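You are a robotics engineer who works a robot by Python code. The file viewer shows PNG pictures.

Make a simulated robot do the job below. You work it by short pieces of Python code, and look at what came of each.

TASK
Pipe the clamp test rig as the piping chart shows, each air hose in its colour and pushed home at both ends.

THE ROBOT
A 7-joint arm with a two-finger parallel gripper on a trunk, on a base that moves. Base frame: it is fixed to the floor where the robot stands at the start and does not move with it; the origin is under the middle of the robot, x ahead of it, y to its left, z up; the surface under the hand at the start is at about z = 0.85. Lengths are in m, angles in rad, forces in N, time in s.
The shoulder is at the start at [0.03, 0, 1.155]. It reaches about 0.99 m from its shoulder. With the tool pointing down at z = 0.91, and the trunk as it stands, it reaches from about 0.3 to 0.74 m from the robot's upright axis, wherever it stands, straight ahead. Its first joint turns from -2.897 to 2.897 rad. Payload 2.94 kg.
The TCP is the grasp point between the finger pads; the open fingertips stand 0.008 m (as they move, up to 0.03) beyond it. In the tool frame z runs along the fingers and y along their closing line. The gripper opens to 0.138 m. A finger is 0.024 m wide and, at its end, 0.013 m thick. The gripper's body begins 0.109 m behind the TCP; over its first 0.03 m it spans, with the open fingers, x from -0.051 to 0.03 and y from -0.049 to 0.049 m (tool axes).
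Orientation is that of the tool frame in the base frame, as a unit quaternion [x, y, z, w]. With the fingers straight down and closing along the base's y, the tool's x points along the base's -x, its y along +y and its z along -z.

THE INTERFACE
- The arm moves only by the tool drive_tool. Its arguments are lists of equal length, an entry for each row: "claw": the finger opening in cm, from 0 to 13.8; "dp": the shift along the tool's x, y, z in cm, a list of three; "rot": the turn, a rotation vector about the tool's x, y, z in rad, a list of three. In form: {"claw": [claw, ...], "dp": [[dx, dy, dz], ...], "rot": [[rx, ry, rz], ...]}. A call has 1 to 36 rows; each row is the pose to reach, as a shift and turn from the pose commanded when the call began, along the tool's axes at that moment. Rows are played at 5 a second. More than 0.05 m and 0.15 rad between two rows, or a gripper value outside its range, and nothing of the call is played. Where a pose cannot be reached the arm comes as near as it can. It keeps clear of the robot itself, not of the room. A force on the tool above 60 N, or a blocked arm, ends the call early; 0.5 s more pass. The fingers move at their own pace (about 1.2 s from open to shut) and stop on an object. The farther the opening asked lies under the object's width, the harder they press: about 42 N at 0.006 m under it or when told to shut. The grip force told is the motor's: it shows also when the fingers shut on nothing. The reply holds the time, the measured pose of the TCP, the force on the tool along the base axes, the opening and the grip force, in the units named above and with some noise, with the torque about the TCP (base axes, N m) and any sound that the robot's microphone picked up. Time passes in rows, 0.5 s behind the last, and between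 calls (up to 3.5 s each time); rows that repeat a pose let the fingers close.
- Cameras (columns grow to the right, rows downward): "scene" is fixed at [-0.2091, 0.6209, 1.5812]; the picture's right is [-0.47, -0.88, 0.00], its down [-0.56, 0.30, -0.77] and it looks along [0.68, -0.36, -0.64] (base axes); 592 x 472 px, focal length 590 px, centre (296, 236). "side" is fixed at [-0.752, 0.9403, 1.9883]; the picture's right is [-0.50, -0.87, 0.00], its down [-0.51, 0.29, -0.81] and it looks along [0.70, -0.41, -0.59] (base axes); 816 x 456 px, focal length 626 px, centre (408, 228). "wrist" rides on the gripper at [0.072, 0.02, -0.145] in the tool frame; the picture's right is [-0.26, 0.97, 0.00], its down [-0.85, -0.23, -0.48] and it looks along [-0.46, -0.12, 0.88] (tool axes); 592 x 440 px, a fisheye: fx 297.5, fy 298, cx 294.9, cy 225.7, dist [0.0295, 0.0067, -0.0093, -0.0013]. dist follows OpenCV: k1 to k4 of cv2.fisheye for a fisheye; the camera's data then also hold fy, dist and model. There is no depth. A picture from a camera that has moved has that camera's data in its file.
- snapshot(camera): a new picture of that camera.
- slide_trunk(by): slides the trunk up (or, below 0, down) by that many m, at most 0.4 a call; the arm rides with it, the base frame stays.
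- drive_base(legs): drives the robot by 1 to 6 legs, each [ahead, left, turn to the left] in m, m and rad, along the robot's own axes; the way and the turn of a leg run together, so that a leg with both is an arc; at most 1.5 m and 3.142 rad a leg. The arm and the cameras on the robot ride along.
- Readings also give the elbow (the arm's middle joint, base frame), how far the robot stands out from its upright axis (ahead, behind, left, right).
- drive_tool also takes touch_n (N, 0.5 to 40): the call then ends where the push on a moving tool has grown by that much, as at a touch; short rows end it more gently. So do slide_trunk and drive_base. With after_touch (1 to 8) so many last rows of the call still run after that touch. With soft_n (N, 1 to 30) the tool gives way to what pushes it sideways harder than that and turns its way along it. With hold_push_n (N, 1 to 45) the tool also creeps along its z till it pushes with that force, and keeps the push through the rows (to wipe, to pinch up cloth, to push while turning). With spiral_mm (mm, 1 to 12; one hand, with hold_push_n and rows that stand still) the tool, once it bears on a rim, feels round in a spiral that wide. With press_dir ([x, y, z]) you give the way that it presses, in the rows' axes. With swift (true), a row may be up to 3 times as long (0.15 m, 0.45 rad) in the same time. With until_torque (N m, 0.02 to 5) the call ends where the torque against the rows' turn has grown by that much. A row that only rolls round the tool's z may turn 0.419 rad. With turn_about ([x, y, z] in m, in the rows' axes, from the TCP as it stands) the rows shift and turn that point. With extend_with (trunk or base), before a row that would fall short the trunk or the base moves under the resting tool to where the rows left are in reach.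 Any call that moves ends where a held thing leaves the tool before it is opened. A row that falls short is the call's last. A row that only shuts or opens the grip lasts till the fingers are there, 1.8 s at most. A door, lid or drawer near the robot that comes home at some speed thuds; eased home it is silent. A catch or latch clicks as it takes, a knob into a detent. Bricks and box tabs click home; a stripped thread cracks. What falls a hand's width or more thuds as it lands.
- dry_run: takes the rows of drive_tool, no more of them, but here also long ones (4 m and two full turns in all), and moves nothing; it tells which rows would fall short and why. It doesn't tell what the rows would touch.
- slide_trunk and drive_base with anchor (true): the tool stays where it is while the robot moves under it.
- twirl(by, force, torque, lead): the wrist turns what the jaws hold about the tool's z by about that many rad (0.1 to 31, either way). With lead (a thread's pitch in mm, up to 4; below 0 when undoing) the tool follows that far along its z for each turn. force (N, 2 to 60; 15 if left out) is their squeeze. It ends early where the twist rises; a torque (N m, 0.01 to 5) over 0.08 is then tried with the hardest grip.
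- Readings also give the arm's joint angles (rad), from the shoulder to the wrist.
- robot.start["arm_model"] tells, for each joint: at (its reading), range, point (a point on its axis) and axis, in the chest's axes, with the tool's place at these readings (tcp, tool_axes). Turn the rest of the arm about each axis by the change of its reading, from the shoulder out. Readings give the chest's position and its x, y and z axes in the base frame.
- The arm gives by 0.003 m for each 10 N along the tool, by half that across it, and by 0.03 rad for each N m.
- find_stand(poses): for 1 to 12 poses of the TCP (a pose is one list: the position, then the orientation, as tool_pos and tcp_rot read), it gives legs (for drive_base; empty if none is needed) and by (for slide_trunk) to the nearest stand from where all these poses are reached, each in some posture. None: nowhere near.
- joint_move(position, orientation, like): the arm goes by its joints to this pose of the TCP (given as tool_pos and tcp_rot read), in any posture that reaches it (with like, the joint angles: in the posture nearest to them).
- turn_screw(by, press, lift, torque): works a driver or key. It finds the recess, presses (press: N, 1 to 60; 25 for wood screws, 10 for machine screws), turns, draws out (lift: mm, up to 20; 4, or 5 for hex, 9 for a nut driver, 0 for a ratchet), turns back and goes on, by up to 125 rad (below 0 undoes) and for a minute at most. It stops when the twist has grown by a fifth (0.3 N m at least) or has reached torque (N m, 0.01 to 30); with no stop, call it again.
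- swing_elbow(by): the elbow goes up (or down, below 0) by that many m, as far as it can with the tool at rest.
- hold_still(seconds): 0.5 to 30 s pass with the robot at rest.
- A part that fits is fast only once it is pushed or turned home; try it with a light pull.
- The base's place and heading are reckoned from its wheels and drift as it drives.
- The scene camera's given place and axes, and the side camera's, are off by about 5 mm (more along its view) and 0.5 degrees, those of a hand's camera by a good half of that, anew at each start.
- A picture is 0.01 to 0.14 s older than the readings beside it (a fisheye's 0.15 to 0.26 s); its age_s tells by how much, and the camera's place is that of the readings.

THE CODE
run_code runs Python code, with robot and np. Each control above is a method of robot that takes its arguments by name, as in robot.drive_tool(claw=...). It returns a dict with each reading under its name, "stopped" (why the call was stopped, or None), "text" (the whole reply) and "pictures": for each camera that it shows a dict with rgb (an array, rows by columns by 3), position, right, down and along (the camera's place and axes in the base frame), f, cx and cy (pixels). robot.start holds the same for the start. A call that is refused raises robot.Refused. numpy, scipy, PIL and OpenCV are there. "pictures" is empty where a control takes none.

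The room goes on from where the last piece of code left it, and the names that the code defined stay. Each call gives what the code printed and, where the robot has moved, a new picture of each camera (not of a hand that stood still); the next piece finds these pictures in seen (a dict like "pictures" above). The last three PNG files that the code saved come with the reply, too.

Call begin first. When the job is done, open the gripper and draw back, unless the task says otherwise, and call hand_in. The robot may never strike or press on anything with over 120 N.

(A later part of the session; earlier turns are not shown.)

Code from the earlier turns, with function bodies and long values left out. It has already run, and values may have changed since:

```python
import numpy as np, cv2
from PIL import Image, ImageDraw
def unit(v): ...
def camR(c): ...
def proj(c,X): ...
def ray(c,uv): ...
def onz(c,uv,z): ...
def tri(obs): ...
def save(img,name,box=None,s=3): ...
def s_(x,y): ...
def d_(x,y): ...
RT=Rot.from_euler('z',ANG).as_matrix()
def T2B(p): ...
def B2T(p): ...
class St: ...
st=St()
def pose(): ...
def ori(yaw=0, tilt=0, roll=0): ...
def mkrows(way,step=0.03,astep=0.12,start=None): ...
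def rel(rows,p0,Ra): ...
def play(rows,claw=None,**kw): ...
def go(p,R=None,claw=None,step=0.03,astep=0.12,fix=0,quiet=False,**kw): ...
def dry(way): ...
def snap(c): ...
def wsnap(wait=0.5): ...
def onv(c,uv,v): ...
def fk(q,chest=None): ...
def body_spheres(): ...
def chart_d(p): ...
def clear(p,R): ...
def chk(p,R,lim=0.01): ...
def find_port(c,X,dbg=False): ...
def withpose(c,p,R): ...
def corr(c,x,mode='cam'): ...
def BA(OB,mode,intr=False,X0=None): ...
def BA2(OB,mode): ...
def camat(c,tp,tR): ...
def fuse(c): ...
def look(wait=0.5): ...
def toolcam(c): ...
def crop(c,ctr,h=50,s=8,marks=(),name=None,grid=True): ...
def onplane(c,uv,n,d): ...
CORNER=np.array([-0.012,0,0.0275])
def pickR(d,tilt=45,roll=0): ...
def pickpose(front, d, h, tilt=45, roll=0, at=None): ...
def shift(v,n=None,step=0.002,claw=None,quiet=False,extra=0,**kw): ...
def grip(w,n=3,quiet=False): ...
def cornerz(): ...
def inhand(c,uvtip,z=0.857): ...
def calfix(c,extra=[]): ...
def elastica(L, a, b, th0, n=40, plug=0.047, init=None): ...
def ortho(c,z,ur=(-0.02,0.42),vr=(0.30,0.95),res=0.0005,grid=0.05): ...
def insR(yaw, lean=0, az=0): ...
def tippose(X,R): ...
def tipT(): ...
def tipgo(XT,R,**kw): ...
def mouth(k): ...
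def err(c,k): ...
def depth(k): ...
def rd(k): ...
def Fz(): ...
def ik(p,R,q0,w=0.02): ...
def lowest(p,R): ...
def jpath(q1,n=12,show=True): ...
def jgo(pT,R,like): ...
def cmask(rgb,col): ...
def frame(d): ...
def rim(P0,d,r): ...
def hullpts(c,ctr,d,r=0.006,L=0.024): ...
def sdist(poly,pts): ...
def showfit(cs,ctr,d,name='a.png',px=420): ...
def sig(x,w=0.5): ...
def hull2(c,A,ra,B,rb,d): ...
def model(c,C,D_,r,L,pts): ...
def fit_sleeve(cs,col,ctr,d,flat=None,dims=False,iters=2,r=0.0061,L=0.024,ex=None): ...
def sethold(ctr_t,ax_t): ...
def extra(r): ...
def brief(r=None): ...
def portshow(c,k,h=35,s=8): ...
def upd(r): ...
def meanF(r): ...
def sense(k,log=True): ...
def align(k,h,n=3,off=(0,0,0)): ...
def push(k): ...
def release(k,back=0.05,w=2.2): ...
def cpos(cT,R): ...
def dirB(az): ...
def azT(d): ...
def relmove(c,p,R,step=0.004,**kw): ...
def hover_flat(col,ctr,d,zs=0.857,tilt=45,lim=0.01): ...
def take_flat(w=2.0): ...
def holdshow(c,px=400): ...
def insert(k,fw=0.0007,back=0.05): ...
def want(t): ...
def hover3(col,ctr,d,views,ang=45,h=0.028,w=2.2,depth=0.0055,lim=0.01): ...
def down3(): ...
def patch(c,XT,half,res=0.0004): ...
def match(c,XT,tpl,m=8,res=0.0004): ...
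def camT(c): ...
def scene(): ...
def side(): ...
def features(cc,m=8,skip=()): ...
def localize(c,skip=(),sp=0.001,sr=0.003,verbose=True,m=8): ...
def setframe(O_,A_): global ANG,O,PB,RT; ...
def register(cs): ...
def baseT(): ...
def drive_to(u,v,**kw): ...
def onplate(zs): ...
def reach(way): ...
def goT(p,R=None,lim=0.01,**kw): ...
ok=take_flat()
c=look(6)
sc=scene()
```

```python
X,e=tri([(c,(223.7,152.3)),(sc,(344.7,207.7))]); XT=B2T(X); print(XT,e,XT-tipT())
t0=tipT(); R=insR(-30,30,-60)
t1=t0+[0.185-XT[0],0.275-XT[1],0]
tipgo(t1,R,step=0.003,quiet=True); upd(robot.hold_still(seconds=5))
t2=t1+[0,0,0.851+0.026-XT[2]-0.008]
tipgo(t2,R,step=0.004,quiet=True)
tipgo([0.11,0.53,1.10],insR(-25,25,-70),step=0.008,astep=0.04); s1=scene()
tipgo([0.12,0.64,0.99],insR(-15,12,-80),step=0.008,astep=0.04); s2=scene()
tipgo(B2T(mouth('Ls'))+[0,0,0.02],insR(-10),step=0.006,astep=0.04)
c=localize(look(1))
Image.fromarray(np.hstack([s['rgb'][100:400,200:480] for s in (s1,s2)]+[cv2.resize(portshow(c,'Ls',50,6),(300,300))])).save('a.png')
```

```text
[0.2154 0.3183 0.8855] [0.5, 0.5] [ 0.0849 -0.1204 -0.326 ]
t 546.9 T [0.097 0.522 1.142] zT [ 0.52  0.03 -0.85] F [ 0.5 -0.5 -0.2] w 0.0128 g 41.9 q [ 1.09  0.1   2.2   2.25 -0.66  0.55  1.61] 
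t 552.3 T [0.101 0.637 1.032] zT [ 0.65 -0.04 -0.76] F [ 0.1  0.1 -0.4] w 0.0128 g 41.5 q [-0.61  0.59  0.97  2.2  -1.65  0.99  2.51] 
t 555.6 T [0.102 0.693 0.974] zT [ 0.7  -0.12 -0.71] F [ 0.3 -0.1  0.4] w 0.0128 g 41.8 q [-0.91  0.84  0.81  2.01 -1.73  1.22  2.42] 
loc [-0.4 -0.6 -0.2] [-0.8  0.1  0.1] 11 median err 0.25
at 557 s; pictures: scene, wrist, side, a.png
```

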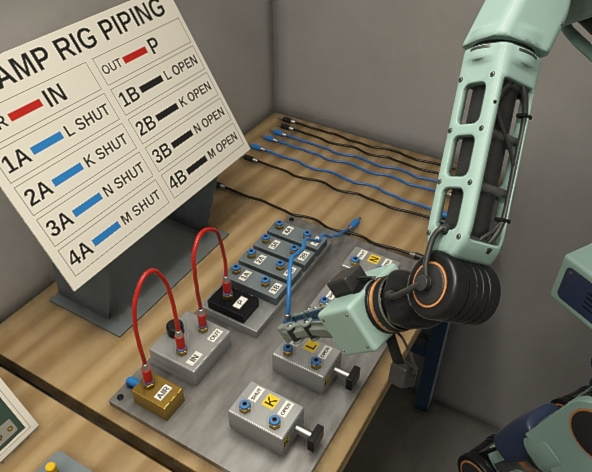

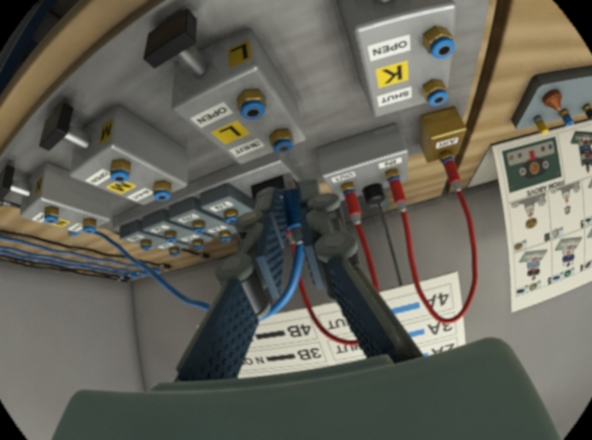

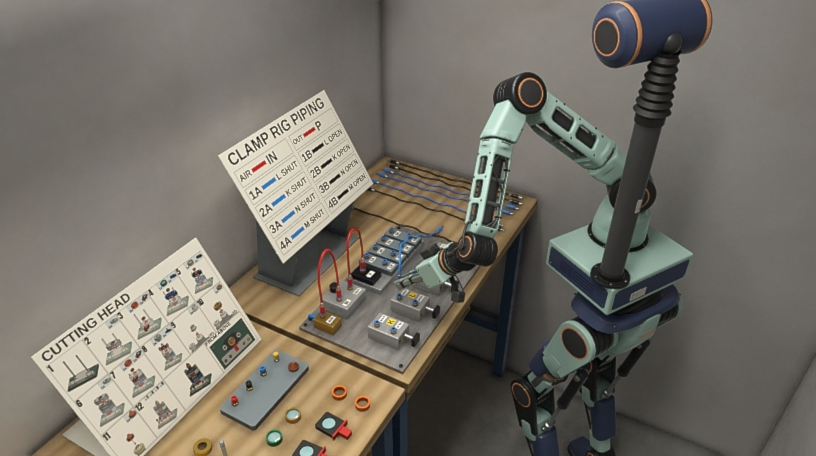

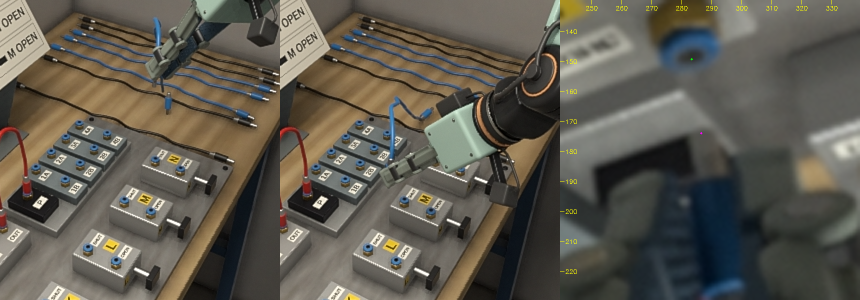

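```python
Image.fromarray(np.hstack([holdshow(st.cg,500),holdshow(c,500)])).save('b.png')
insert('Ls',fw=0.0)
```

```text
align [-0.1 -1.  14.2] axis [ 0.003 -0.003 -1.   ] ['Ns', 'Ms', 'Lo', 'Ko', 'Ks', '3B', '2B', 'L', 'lAIR', 'lIN', 'l1B']
align [ 0.1 -0.2 -0.3] axis [ 0.002 -0.003 -1.   ] ['Ms', 'Lo', 'Ko', 'Ks', 'lAIR', 'lIN']
  d(-0.7 0.7 -2.4) F(0.1 -0.5 -0.2);  d(-0.4 -0.1 -3.5) F(-0.0 -0.7 0.8);  d(0.3 -0.8 -3.1) F(-0.8 -0.9 2.1);  d(-0.8 0.0 -4.1) F(-1.3 -1.0 4.7);  d(-0.1 -0.6 -5.3) F(-0.1 -0.7 5.6);  d(-0.5 -0.0 -8.3) F(-0.3 -0.6 5.0);  d(-0.6 0.2 -8.4) F(-0.3 -1.1 7.5);  d(-0.1 0.0 -8.8) F(-0.9 -1.2 9.7);  d(-0.2 -0.2 -8.9) F(-1.1 -0.2 12.1);  d(0.1 0.1 -10.0) F(-1.7 -0.4 15.2);   SOUND 576.9 heard: snap
  d(0.1 -0.1 -13.3) F(0.9 -0.3 11.5);  d(-0.4 0.5 -14.1) F(0.5 1.0 14.2);  d(0.0 0.5 -14.3) F(-1.8 -0.8 18.2);  d(-0.1 -0.1 -15.2) F(-0.2 -1.4 22.1);
snapped True depth -15.2
  d(-0.0 -0.1 -14.5) F(2.7 0.5 2.2);  d(-0.6 -0.1 -15.6) F(2.6 1.3 -1.4);  d(0.4 0.0 -13.7) F(-0.5 0.0 -7.8);
pull -7.85 depth -13.7 OK
t 590.3 T [0.066 0.699 0.976] zT [ 0.7  -0.12 -0.7 ] F [ 0.2 -0.3  0. ] w 0.0218 g 0.0 q [-0.96  0.83  0.84  2.05 -1.7   1.27  2.49]
at 591 s; pictures: scene, wrist, side, b.png, a.png
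```

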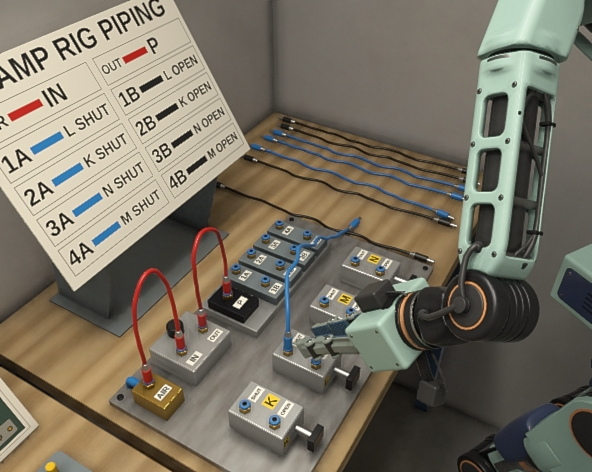

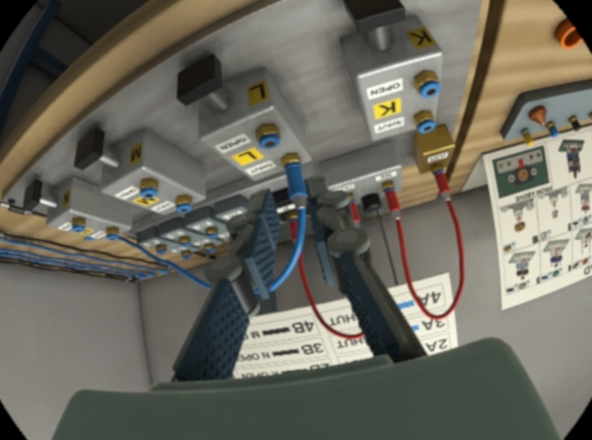

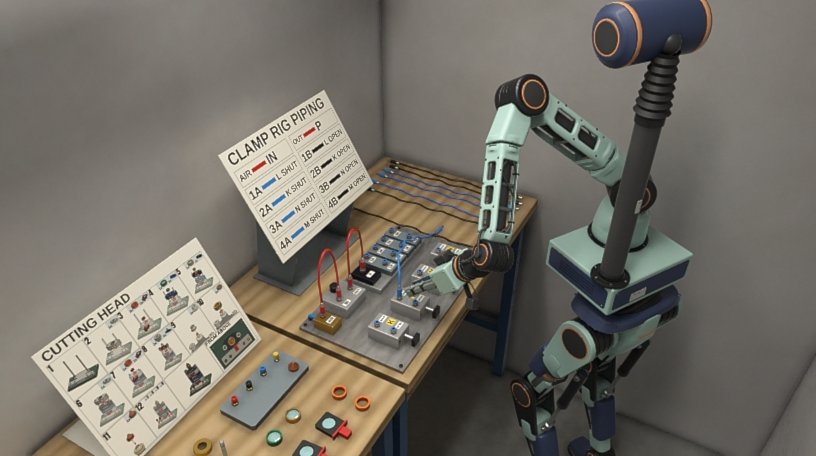

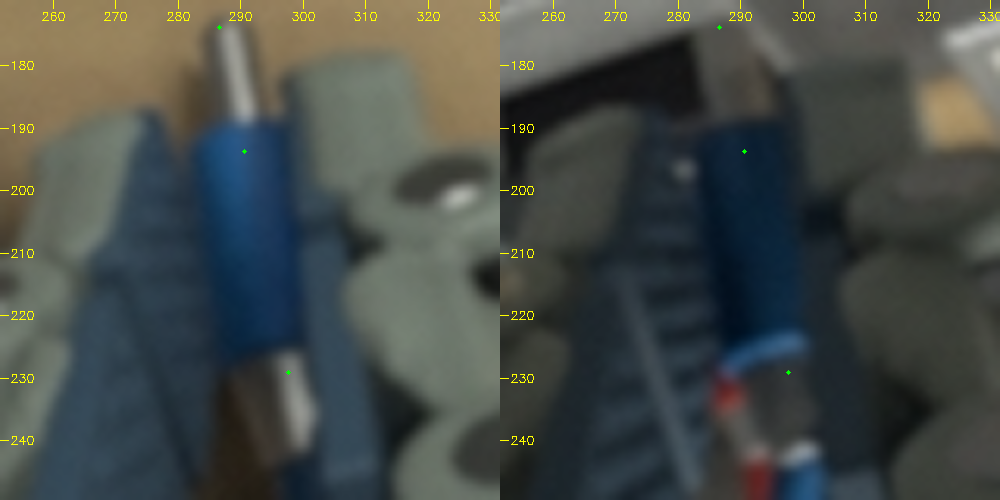

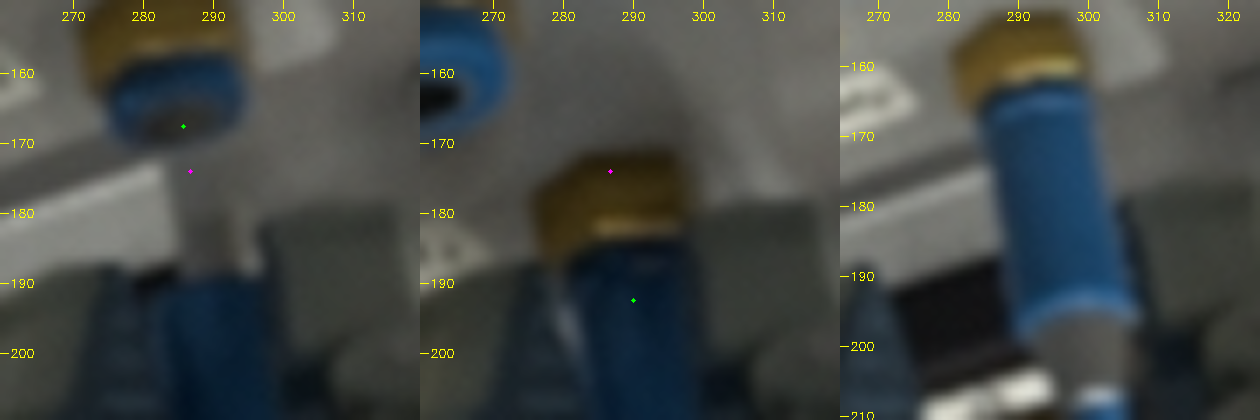

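```python
src=open('lib17.py').read().replace("if F[2]<-4 or e[2]>d0+3","if F[2]<-3 or e[2]>d0+3").replace("np.clip(F[1],-4,4)*0.0001,0.002]","np.clip(F[1],-4,4)*0.0001,0.0015]").replace("ok=snapped and F[2]<-4","ok=snapped and F[2]<-3").replace("st.sounds=[]","")
open('lib17.py','w').write(src); exec(src)
goT([0.06,0.69,1.08],ori(-10,25),step=0.015,astep=0.08)
goT([0.10,0.50,1.10],ori(20,0),step=0.02,astep=0.08)
goT([0.19,0.33,1.0],ori(85,-20),step=0.02,astep=0.1,claw=2.6)
c=localize(look()); sc=scene()
Image.fromarray(ortho(c,0.857,ur=(0.08,0.32),vr=(0.2,0.48),res=0.0004,grid=0.02)).save('a.png')
```

```text
t 592.9 T [0.061 0.692 1.079] zT [ 0.42 -0.07 -0.91] F [-0.7  0.2 -0.6] w 0.0218 g 0.1 q [-0.59  0.64  1.18  1.91 -1.16  1.17  1.89] 
t 595.4 T [0.099 0.5   1.1  ] zT [-0.01  0.   -1.  ] F [-0.1  0.6 -0.6] w 0.0213 g 0.0 q [ 0.14  0.84  1.52  1.86 -0.87  1.35  0.72] 
t 598.2 T [0.191 0.33  1.002] zT [-0.03 -0.35 -0.94] F [-0.2 -0.3  0.4] w 0.0256 g 0.3 q [ 0.11  1.12  1.3   1.67 -1.32  1.58 -0.57] 
loc [ 0.1  0.7 -1.7] [-0.5  0.3 -0.4] 6 median err 0.27
at 599 s; pictures: scene, wrist, side, a.png
```

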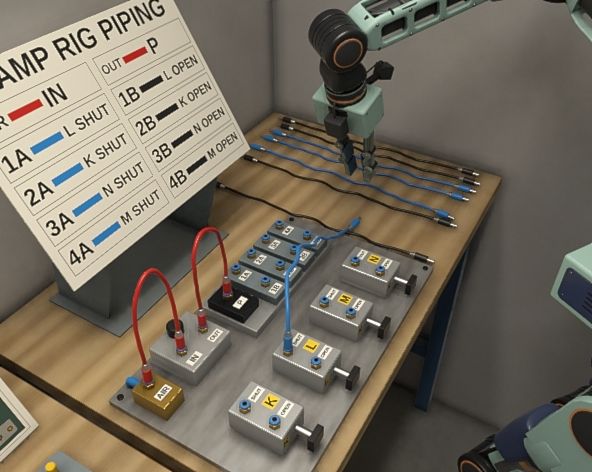

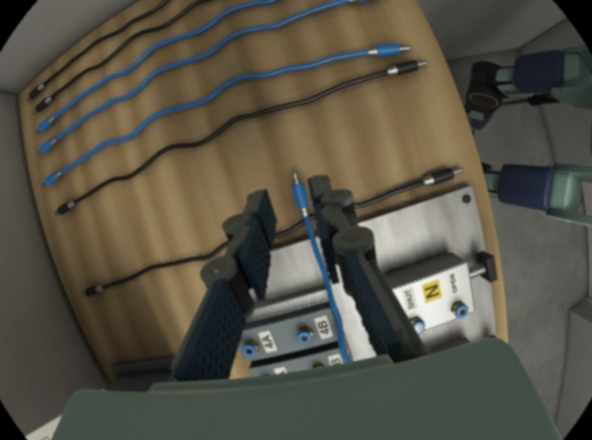

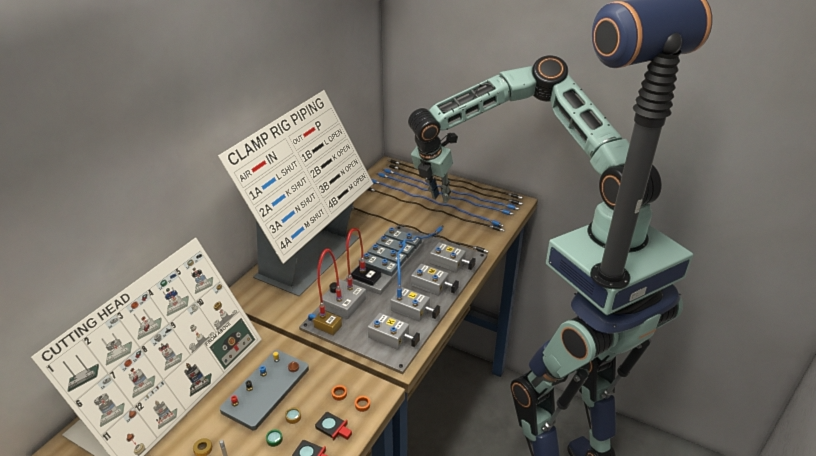

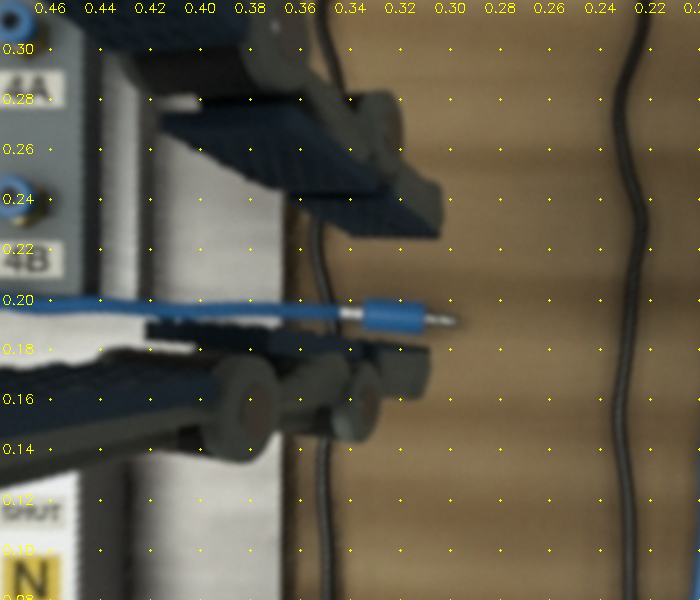

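```python
lib=r'''
def onplate(zs):
    def ex(C,D_):
        s=np.sqrt(max(0,1-D_[2]**2))
        low=min(C[2]+D_[2]*0.026-0.0028*s, C[2]+D_[2]*0.012-0.0061*s, C[2]-D_[2]*0.012-0.0061*s)
        return np.array([(low-zs)/0.0005])
    return ex
def survey(col,cT,az,zs=0.8512,first=10):
    ctr=T2B([cT[0],cT[1],zs+0.007]); d=dirB(az)
    p,R=pickpose(ctr+d*0.012,d,0.04,first)
    goT(B2T(p+R[:,1]*0.004),R,claw=3.0,step=0.015,astep=0.08,quiet=True); ca=localize(look(),verbose=False)
    ctr,d,_,_,e=fit_sleeve([ca],col,ctr,d,iters=3,flat=zs+0.007)
    p,R=pickpose(ctr+d*0.012,d,0.028,45)
    goT(B2T(p+R[:,1]*0.001),R,step=0.015,astep=0.08,quiet=True); cb=localize(look(),verbose=False)
    ctr,d,_,_,e=fit_sleeve([ca,cb],col,ctr,d,iters=3)
    print('free fit',B2T(ctr),'az %.1f elev %.1f rms %.2f'%(azT(d),np.degrees(np.arcsin(-d[2])),e))
    ctr,d,_,_,e=fit_sleeve([ca,cb],col,ctr,d,iters=2,ex=onplate(zs))
    print('on surface',B2T(ctr),'az %.1f elev %.1f rms %.2f'%(azT(d),np.degrees(np.arcsin(-d[2])),e))
    showfit([ca,cb],ctr,d,'b.png',px=350)
    return ctr,d,[ca,cb]
'''
open('lib24.py','w').write(lib); exec(lib)
ctr,d,views=survey('blue',(0.193,0.323),-95); print(B2T(st.r['elbow']),meanF(st.r))
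```

```text
free fit [0.1936 0.3227 0.8577] az -94.3 elev 5.5 rms 0.12
on surface [0.1935 0.3227 0.8582] az -94.4 elev 3.7 rms 0.12
[0.0225 0.2835 1.2822] [-0.2   0.4   0.35]
at 603 s; pictures: scene, wrist, side, b.png
```

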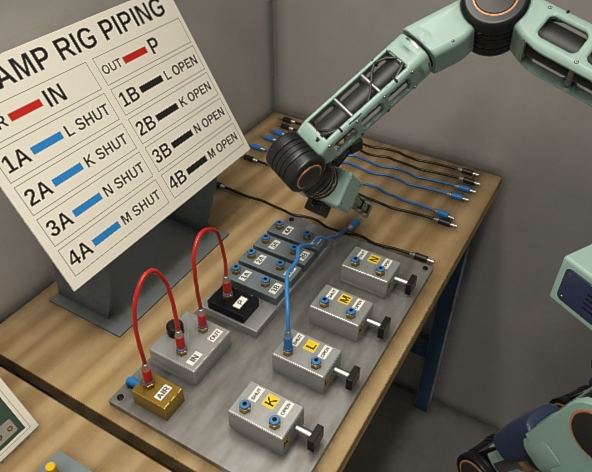

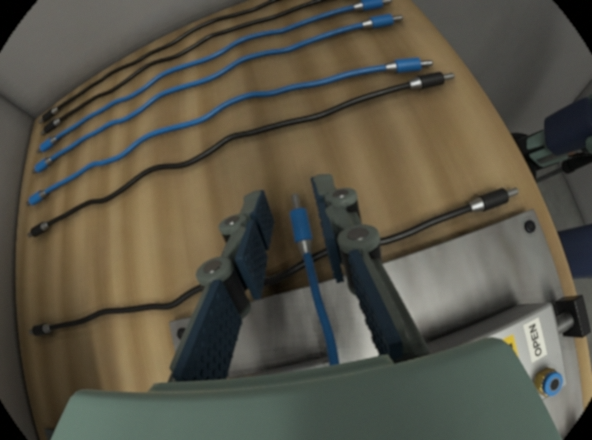

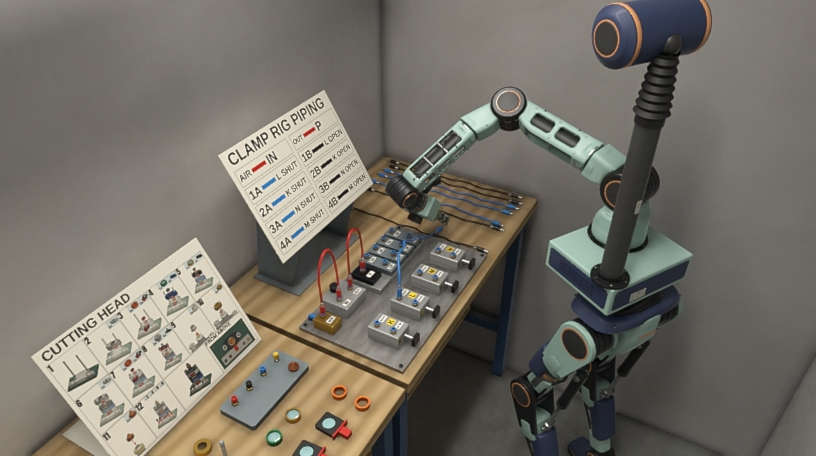

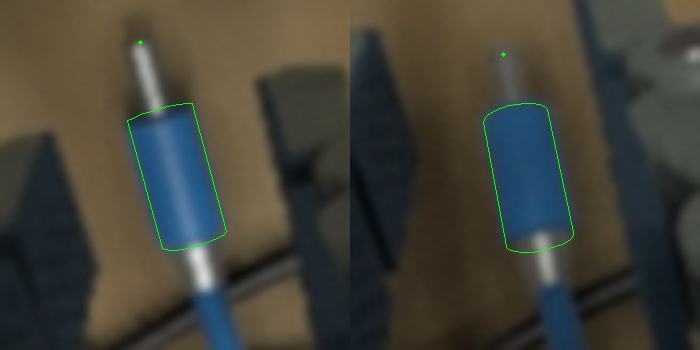

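```python
lib=r'''
def take(col,ctr,d,zs=0.8512,w=2.0,tilt=45):
    # plug lying on a surface, perhaps a little inclined; the hand hovers over it
    c=st.c if 'ob' not in st.c else st.c
    c=localize(look(),verbose=False)
    p,R=pickpose(ctr+d*0.012,d,-(ctr[2]-zs),tilt); relmove(c,p+[0,0,0.018],R); grip(w,2,quiet=True)
    c=look(); dz=d[2]; hz=ctr[2]-zs
    def fixed(z): return lambda C,D_: np.array([(C[2]-z)/0.00002,(D_[2]-dz)/0.0005])
    ctr,d,_,_,e=fit_sleeve([c],col,ctr,d,iters=2,ex=fixed(ctr[2])); i0=showfit([c],ctr,d,None,px=400)
    p,R=pickpose(ctr+d*0.012,d,-hz,tilt); v=p-c['tp']; print('hover err',(RT.T@v*1000).round(1),'rms %.2f'%e)
    if e>0.26 or np.linalg.norm(v[:2])>0.005:
        Image.fromarray(i0).save('a.png'); print('plug has moved?'); return False
    shift([v[0],v[1],0],n=1,quiet=True)
    r=shift([0,0,v[2]-0.007],step=0.0015,touch_n=3,quiet=True)
    c=look(); cz=(c['tp']+c['tR']@CORNER)[2]
    print('touch',r['stopped'] is not None,'corner over surface %.1f mm'%((cz-zs)*1000))
    if not r['stopped'] or abs(cz-zs)>0.003:
        Image.fromarray(crop(c,(295,215),60,8)).save('a.png'); return False
    ctr,d,_,_,e=fit_sleeve([c],col,ctr,d,iters=3,ex=fixed(cz+hz))
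    ct=c['tR'].T@(ctr-c['tp']); dt=c['tR'].T@d; print('in tool',ct,dt,'rms %.2f'%e)
    im=showfit([c],ctr,d,None,px=400)
    if abs(ct[1])>0.001: shift(c['tR'][:,1]*ct[1],n=1,quiet=True)
    grip(0,4); sethold(ct,dt); st.cg=look()
    Image.fromarray(np.hstack([i0,im,holdshow(st.cg)])).save('a.png')
    return 0.011<st.r['width']<0.015
'''
open('lib25.py','w').write(lib); exec(lib)
print(take('blue',ctr,d))
```

```text
hover err [ -0.5  -1.2 -20.3] rms 0.13
touch True corner over surface -0.1 mm
in tool [-0.0062 -0.0005  0.0238] [ 0.7052 -0.0009  0.709 ] rms 0.06
t 612.2 T [0.194 0.333 0.88 ] zT [-0.05 -0.66 -0.75] F [-0.5  0.3  0.3] w 0.0128 g 41.7 q [-0.25  1.29  0.93  1.52 -1.51  1.64 -0.39] 
True
at 613 s; pictures: scene, wrist, side, a.png
```

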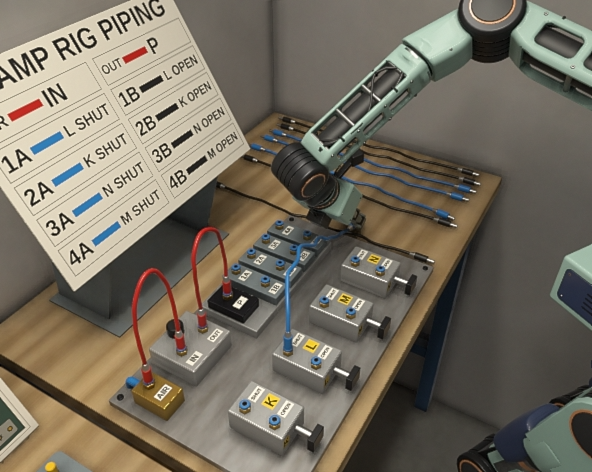

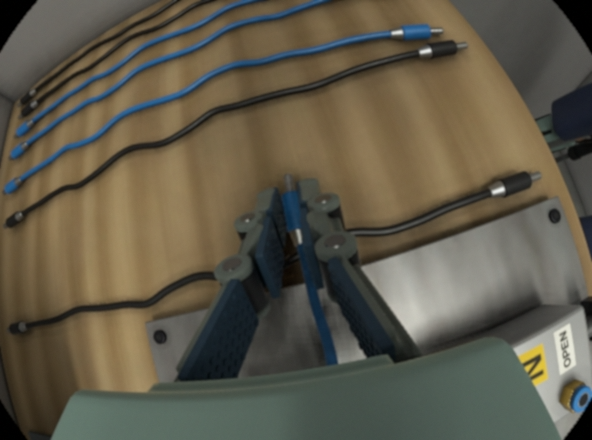

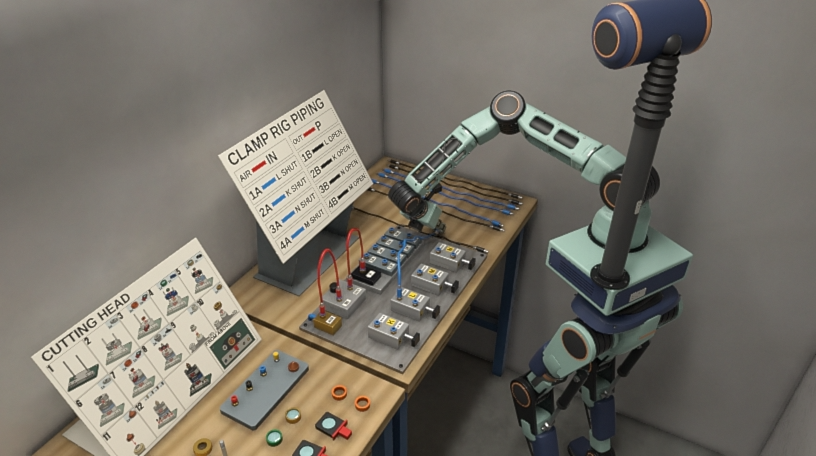

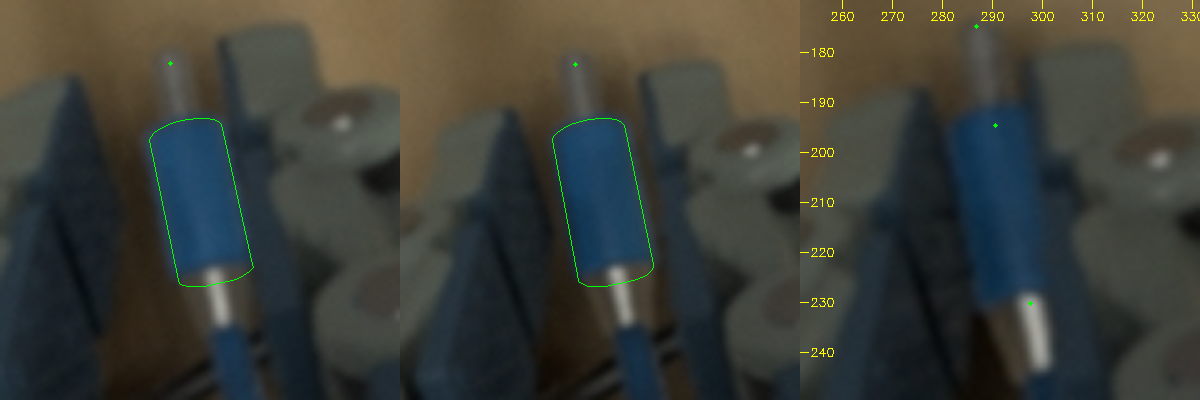

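```python
goT([0.194,0.345,0.925],ori(85,-30),step=0.008,astep=0.05,quiet=True)
goT([0.205,0.40,1.01],ori(85,5),step=0.01,astep=0.05,quiet=True)
tipgo([0.25,0.50,0.98],insR(85,8,100),step=0.01,astep=0.05); s1=scene()
tipgo(B2T(mouth('1A'))+[0,0,0.02],insR(83),step=0.008,astep=0.04)
c=localize(look(1)); print(B2T(st.r['elbow']))
Image.fromarray(np.hstack([holdshow(st.cg,400),holdshow(c,400)])).save('b.png')
```

```text
t 620.4 T [0.245 0.484 1.023] zT [ 0.08  0.6  -0.8 ] F [0.  0.2 0. ] w 0.0128 g 42.0 q [ 0.3   1.46  1.59  1.58 -1.01  1.11 -0.86] 
ELBOW near wall [-0.0552  0.1101  1.2294]
t 623.3 T [0.285 0.565 0.968] zT [ 0.09  0.7  -0.71] F [-0.3 -0.3 -0.4] w 0.0128 g 41.9 q [ 0.12  1.62  1.56  1.43 -1.04  0.98 -0.87] 
loc [0.2 0.2 0.3] [ 0.  -0.  -0.7] 11 median err 0.15
[-0.0175  0.1603  1.1689]
at 624 s; pictures: scene, wrist, side, b.png
```

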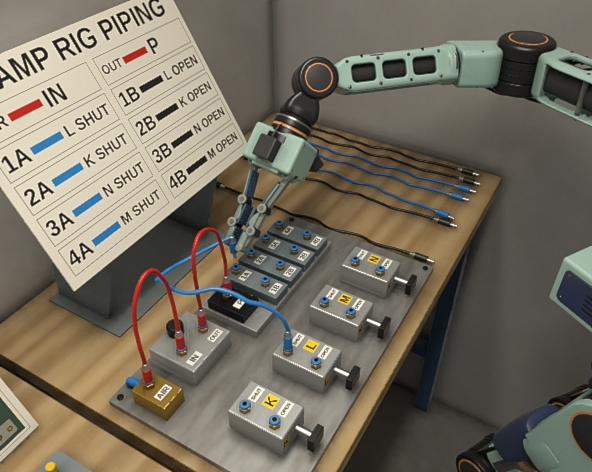

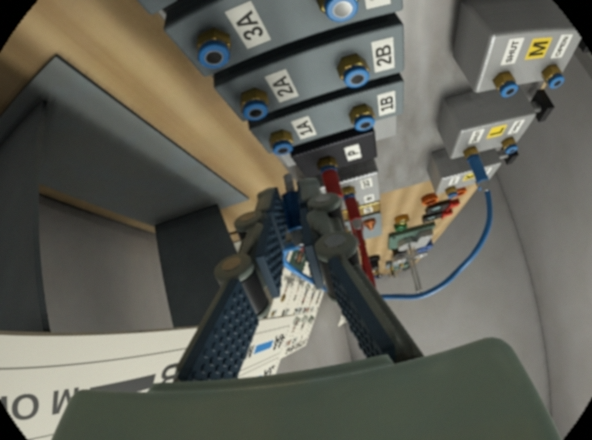

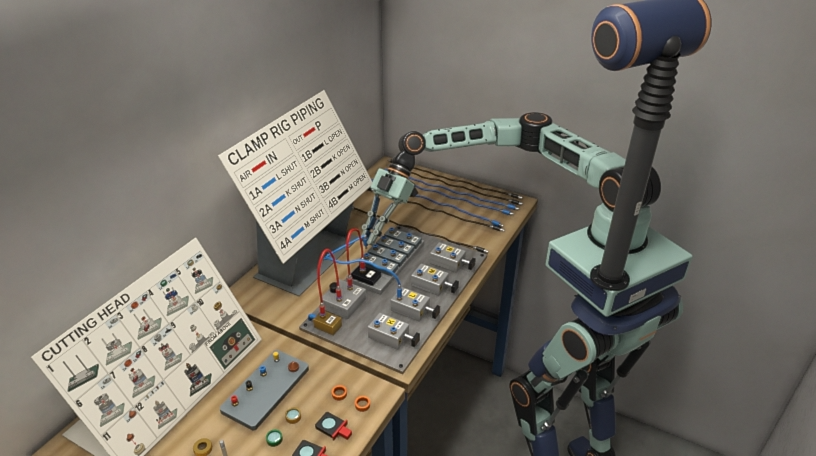

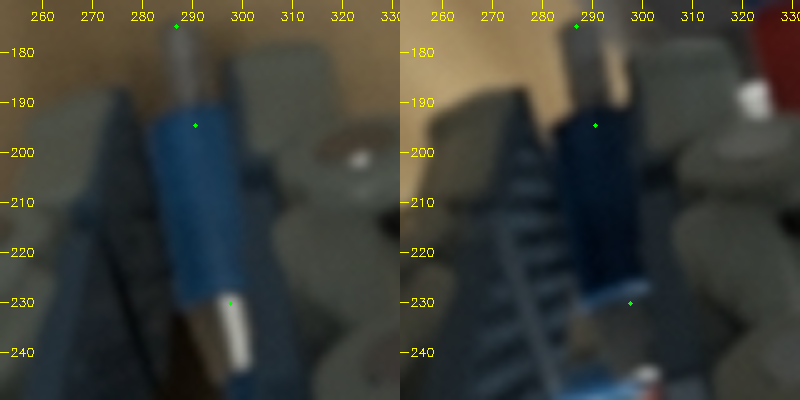

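```python
r=upd(robot.swing_elbow(by=0.2)); brief(r); print(B2T(r['elbow']))
insert('1A',fw=0.0)
```

```text
t 626.6 T [0.286 0.565 0.969] zT [ 0.08  0.7  -0.71] F [-0.6 -0.2  0.3] w 0.0128 g 41.7 q [-0.3   0.97  0.45  1.41  0.58  0.8  -1.87] 
[-0.0118  0.2893  1.3659]
align [ 0.5  0.2 13.8] axis [-0.002 -0.001 -1.   ] ['Mo', 'Ms', 'Lo', '3A', '2B', '2A', '1B', 'lOUT', 'lP', 'l1B', 'l2B']
align [-0.1 -0.3  0.2] axis [-0.003 -0.001 -1.   ] ['Mo', 'Ms', 'Lo', '3A', '2B', '2A', '1B', 'lOUT', 'lP', 'l2B']
  d(-0.4 -0.8 -1.0) F(0.1 -0.1 -0.5);  d(0.2 -0.0 -3.4) F(0.9 0.6 0.5);  d(0.2 0.0 -3.5) F(0.6 0.4 2.3);  d(0.8 -0.6 -4.1) F(0.2 0.2 3.7);  d(1.3 -0.7 -4.8) F(-0.1 0.7 5.1);  d(1.0 -0.6 -7.3) F(0.8 0.1 4.2);  d(1.1 -0.9 -8.6) F(-1.0 -0.8 6.6);  d(0.4 -0.4 -9.0) F(0.3 0.5 9.5);  d(0.0 0.1 -8.8) F(-0.3 -0.0 11.8);  d(-0.0 0.1 -9.3) F(0.6 -1.1 13.3);  d(0.2 -0.3 -10.5) F(-2.1 -1.3 16.2);   SOUND 643.6 heard: snap
  d(0.7 0.1 -14.0) F(-1.1 -0.1 12.7);  d(0.2 0.2 -14.0) F(-1.4 -0.5 16.3);  d(0.6 -0.0 -14.2) F(-1.0 -2.0 20.5);  d(-0.2 -0.7 -14.3) F(-1.9 -0.9 21.9);
snapped True depth -14.3
  d(-0.7 -0.7 -14.8) F(1.0 -0.5 6.3);  d(-0.6 -0.8 -14.8) F(0.8 0.3 4.7);  d(-1.0 -0.4 -14.3) F(0.6 0.9 1.0);  d(-1.1 -1.1 -13.3) F(0.3 0.0 -2.2);  d(-0.5 -0.9 -14.2) F(-0.3 -0.6 -8.0);
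pull -8.04 depth -14.2 OK
t 657.2 T [0.281 0.528 0.97 ] zT [ 0.09  0.7  -0.71] F [ 0.6 -0.2  0.2] w 0.0215 g 0.1 q [-0.22  0.96  0.46  1.45  0.58  0.81 -1.92]
at 658 s; pictures: scene, wrist, side, a.png
```

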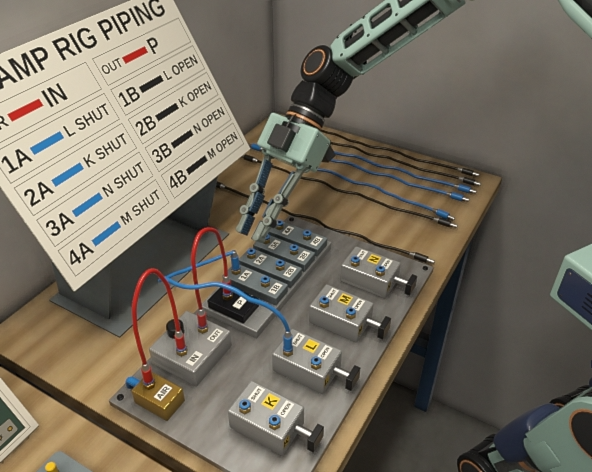

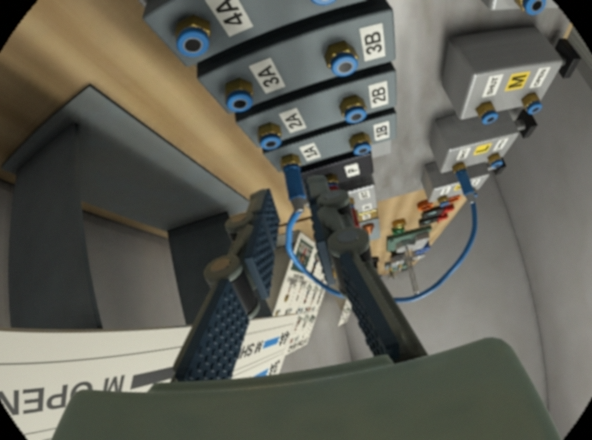

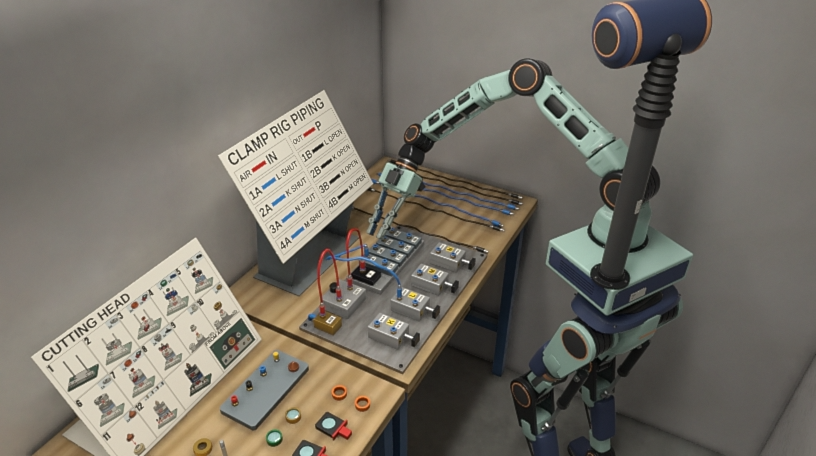

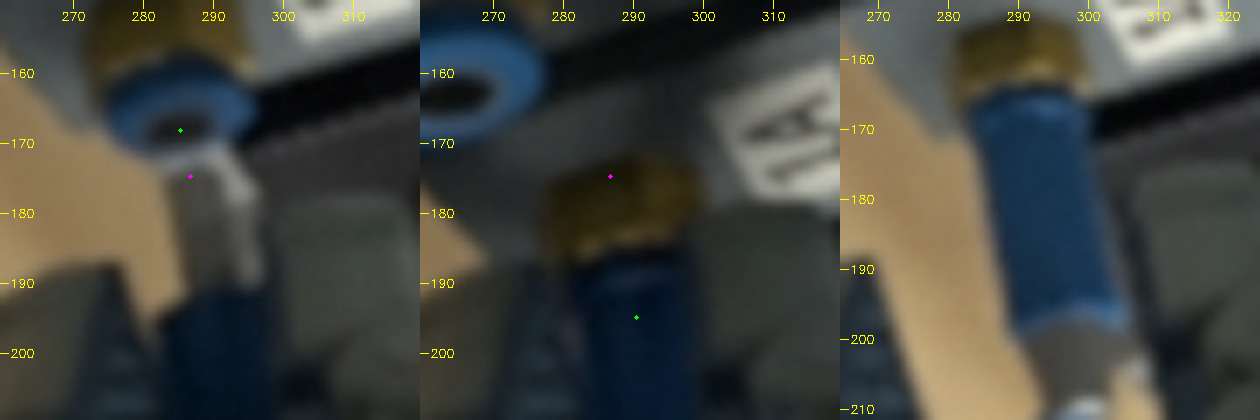

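```python
goT([0.22,0.44,1.03],ori(70,15),quiet=True)
goT([0.10,0.335,0.96],ori(0,-25),claw=3.5)
c=localize(look())
Image.fromarray(np.hstack([ortho(c,0.857,ur=(-0.01,0.2),vr=(0.17,0.42),res=0.0003,grid=0.02),ortho(c,0.862,ur=(-0.01,0.2),vr=(0.31,0.42),res=0.0003,grid=0.02)])).save('a.png')
```

```text
t 661.9 T [0.1   0.335 0.96 ] zT [-0.43  0.   -0.9 ] F [ 0.8 -0.4 -0.6] w 0.0355 g 0.1 q [-0.74  0.76 -0.33  1.63  0.2   1.23 -0.2 ] 
loc [ 0.2  0.1 -1.1] [ 0.5 -2.  -0.8] 13 median err 0.24
at 662 s; pictures: scene, wrist, side, a.png
```

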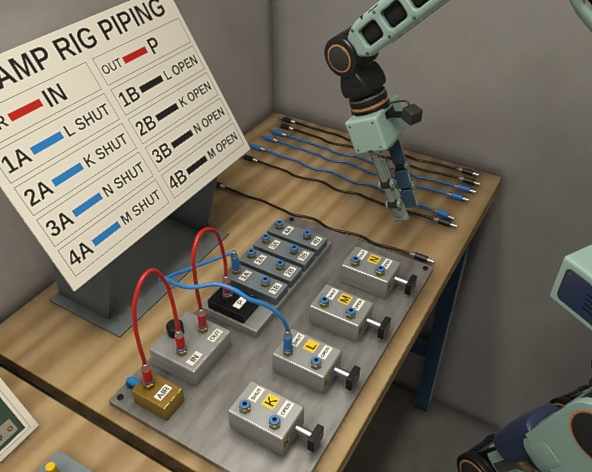

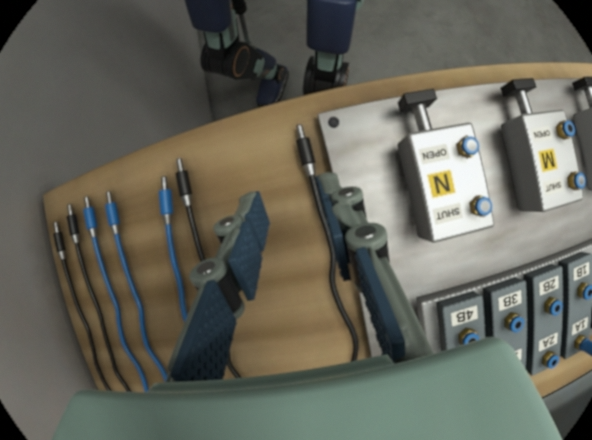

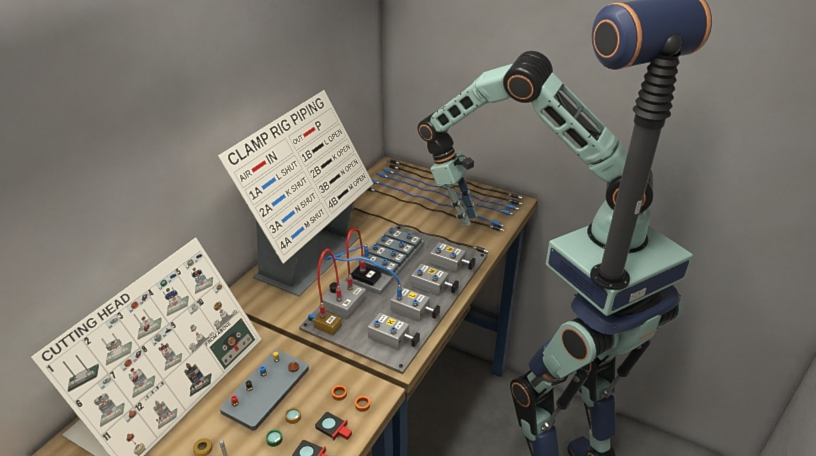

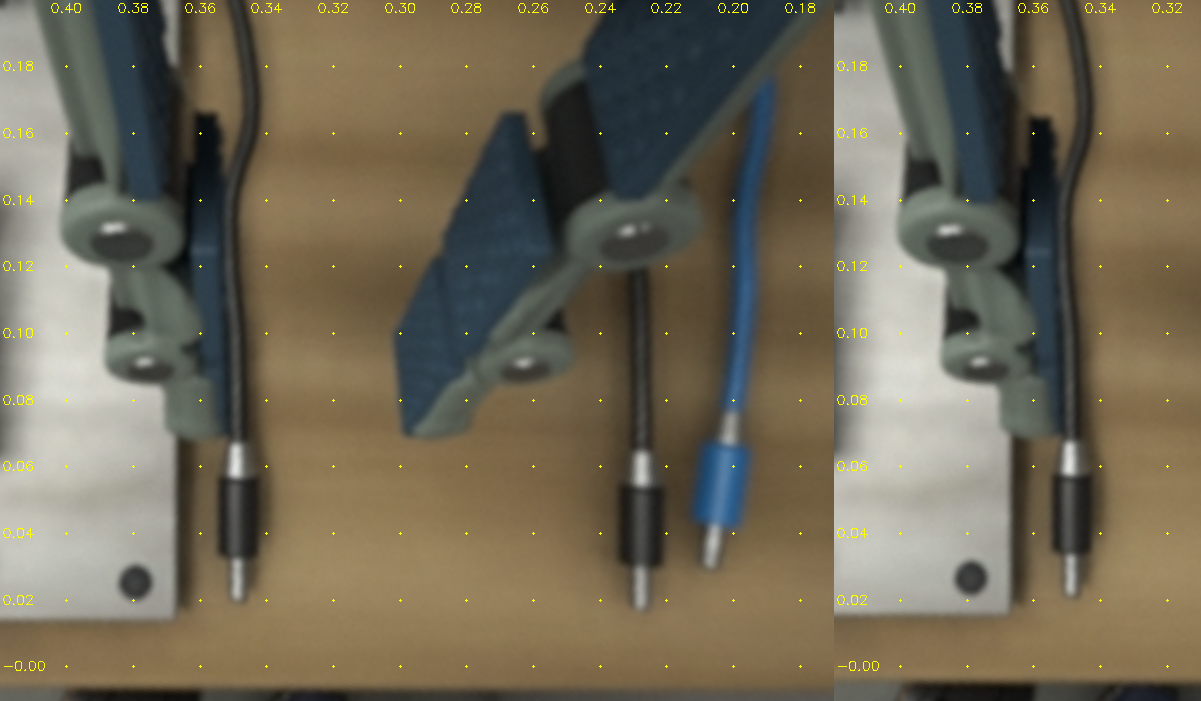

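```python
R=ori(0,0)
goT([0.170,0.3435,0.91],R,claw=1.4,quiet=True)
c=localize(look()); relmove(c,T2B([0.170,0.3435,0.895]),R)
r=shift([0,0,-0.022],step=0.0015,touch_n=3,quiet=True); print(r['stopped'] is not None,cornerz())
if cornerz()<0.855:
    shift([0,0,0.0007],n=1,quiet=True)
    shift(RT@[0,-0.032,0],step=0.003,touch_n=6)
    shift(RT@[0,0.002,0],n=1,quiet=True)
shift([0,0,0.04],step=0.008,quiet=True)
goT([0.10,0.315,0.96],ori(0,-25),claw=3.5)
c=localize(look())
Image.fromarray(ortho(c,0.857,ur=(-0.01,0.2),vr=(0.25,0.42),res=0.0004,grid=0.02)).save('a.png')
```

```text
loc [ 0.6  0.2 -0.3] [-1.2 -0.3 -1.8] 8 median err 0.25
True 0.8509769840491828
t 671.3 T [0.169 0.31  0.88 ] zT [-0.  0. -1.] F [ 0.1 -0.4  0.1] w 0.0136 g 0.3 q [-0.64  0.78 -0.24  1.81  0.3   0.6  -0.34] 
t 674.4 T [0.1   0.315 0.96 ] zT [-0.42 -0.   -0.91] F [ 0.6  0.4 -0.2] w 0.0356 g 0.1 q [-0.7   0.76 -0.31  1.63  0.16  1.22 -0.21] 
loc [ 0.2  0.7 -0.7] [ 1.  -2.4 -1.7] 13 median err 0.29
at 675 s; pictures: scene, wrist, side, a.png
```

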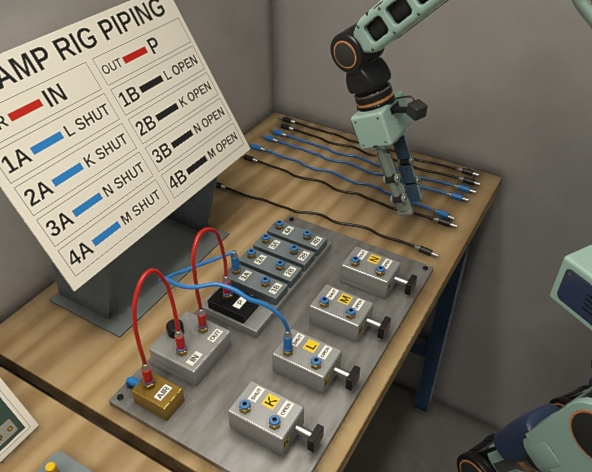

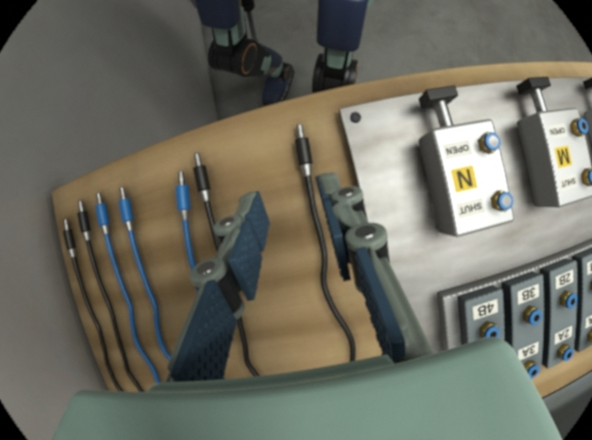

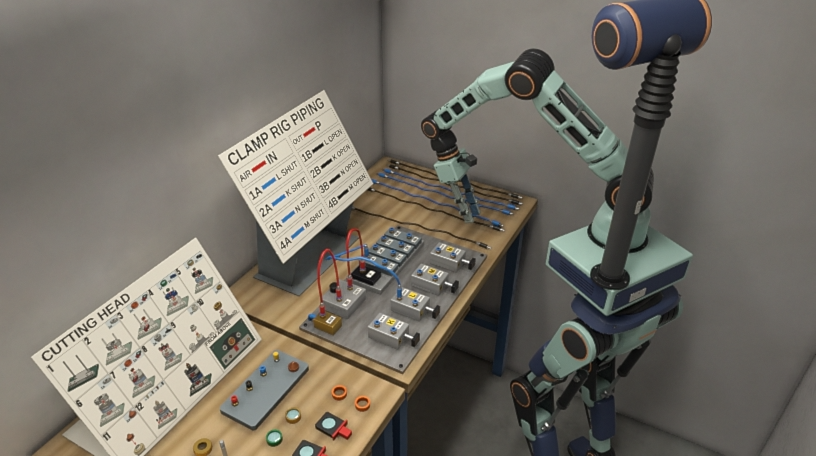

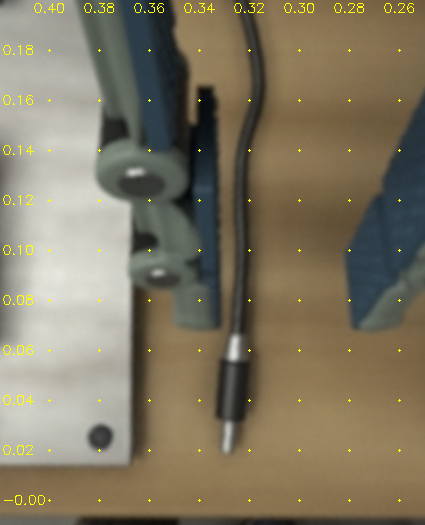

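```python
lib=r'''
def cmask(rgb,col):
    im=rgb.astype(np.float32); R_,G_,B_=im[...,0],im[...,1],im[...,2]; s=R_+G_+B_+12
    if col=='red': return np.clip(((R_-G_)/s-0.10)/0.22,0,1)
    if col=='blue': return np.clip(((B_-R_)/s-0.0)/0.30,0,1)
    if col=='black':
        k=(R_-B_)/s
        return np.clip((0.17-k)/0.10,0,1)*np.clip((k+0.07)/0.05,0,1)*np.clip((105-G_)/35,0,1)
'''
open('lib26.py','w').write(lib); exec(lib)
ctr,d=hover_flat('black',T2B([0.045,0.3268,0.857]),dirB(175))
c=look(); m=dict(c); m['rgb']=np.repeat((cmask(c['rgb'],'black')*255).astype(np.uint8)[...,None],3,2)
Image.fromarray(np.hstack([st.im,showfit([c,m],ctr,d,None,px=400)])).save('a.png')
```

```text
fit [0.0451 0.3273 0.8573] az 176.2 rms 0.27 move [ 0.5  0.1 -4.1]
at 678 s; pictures: scene, wrist, side, a.png
```

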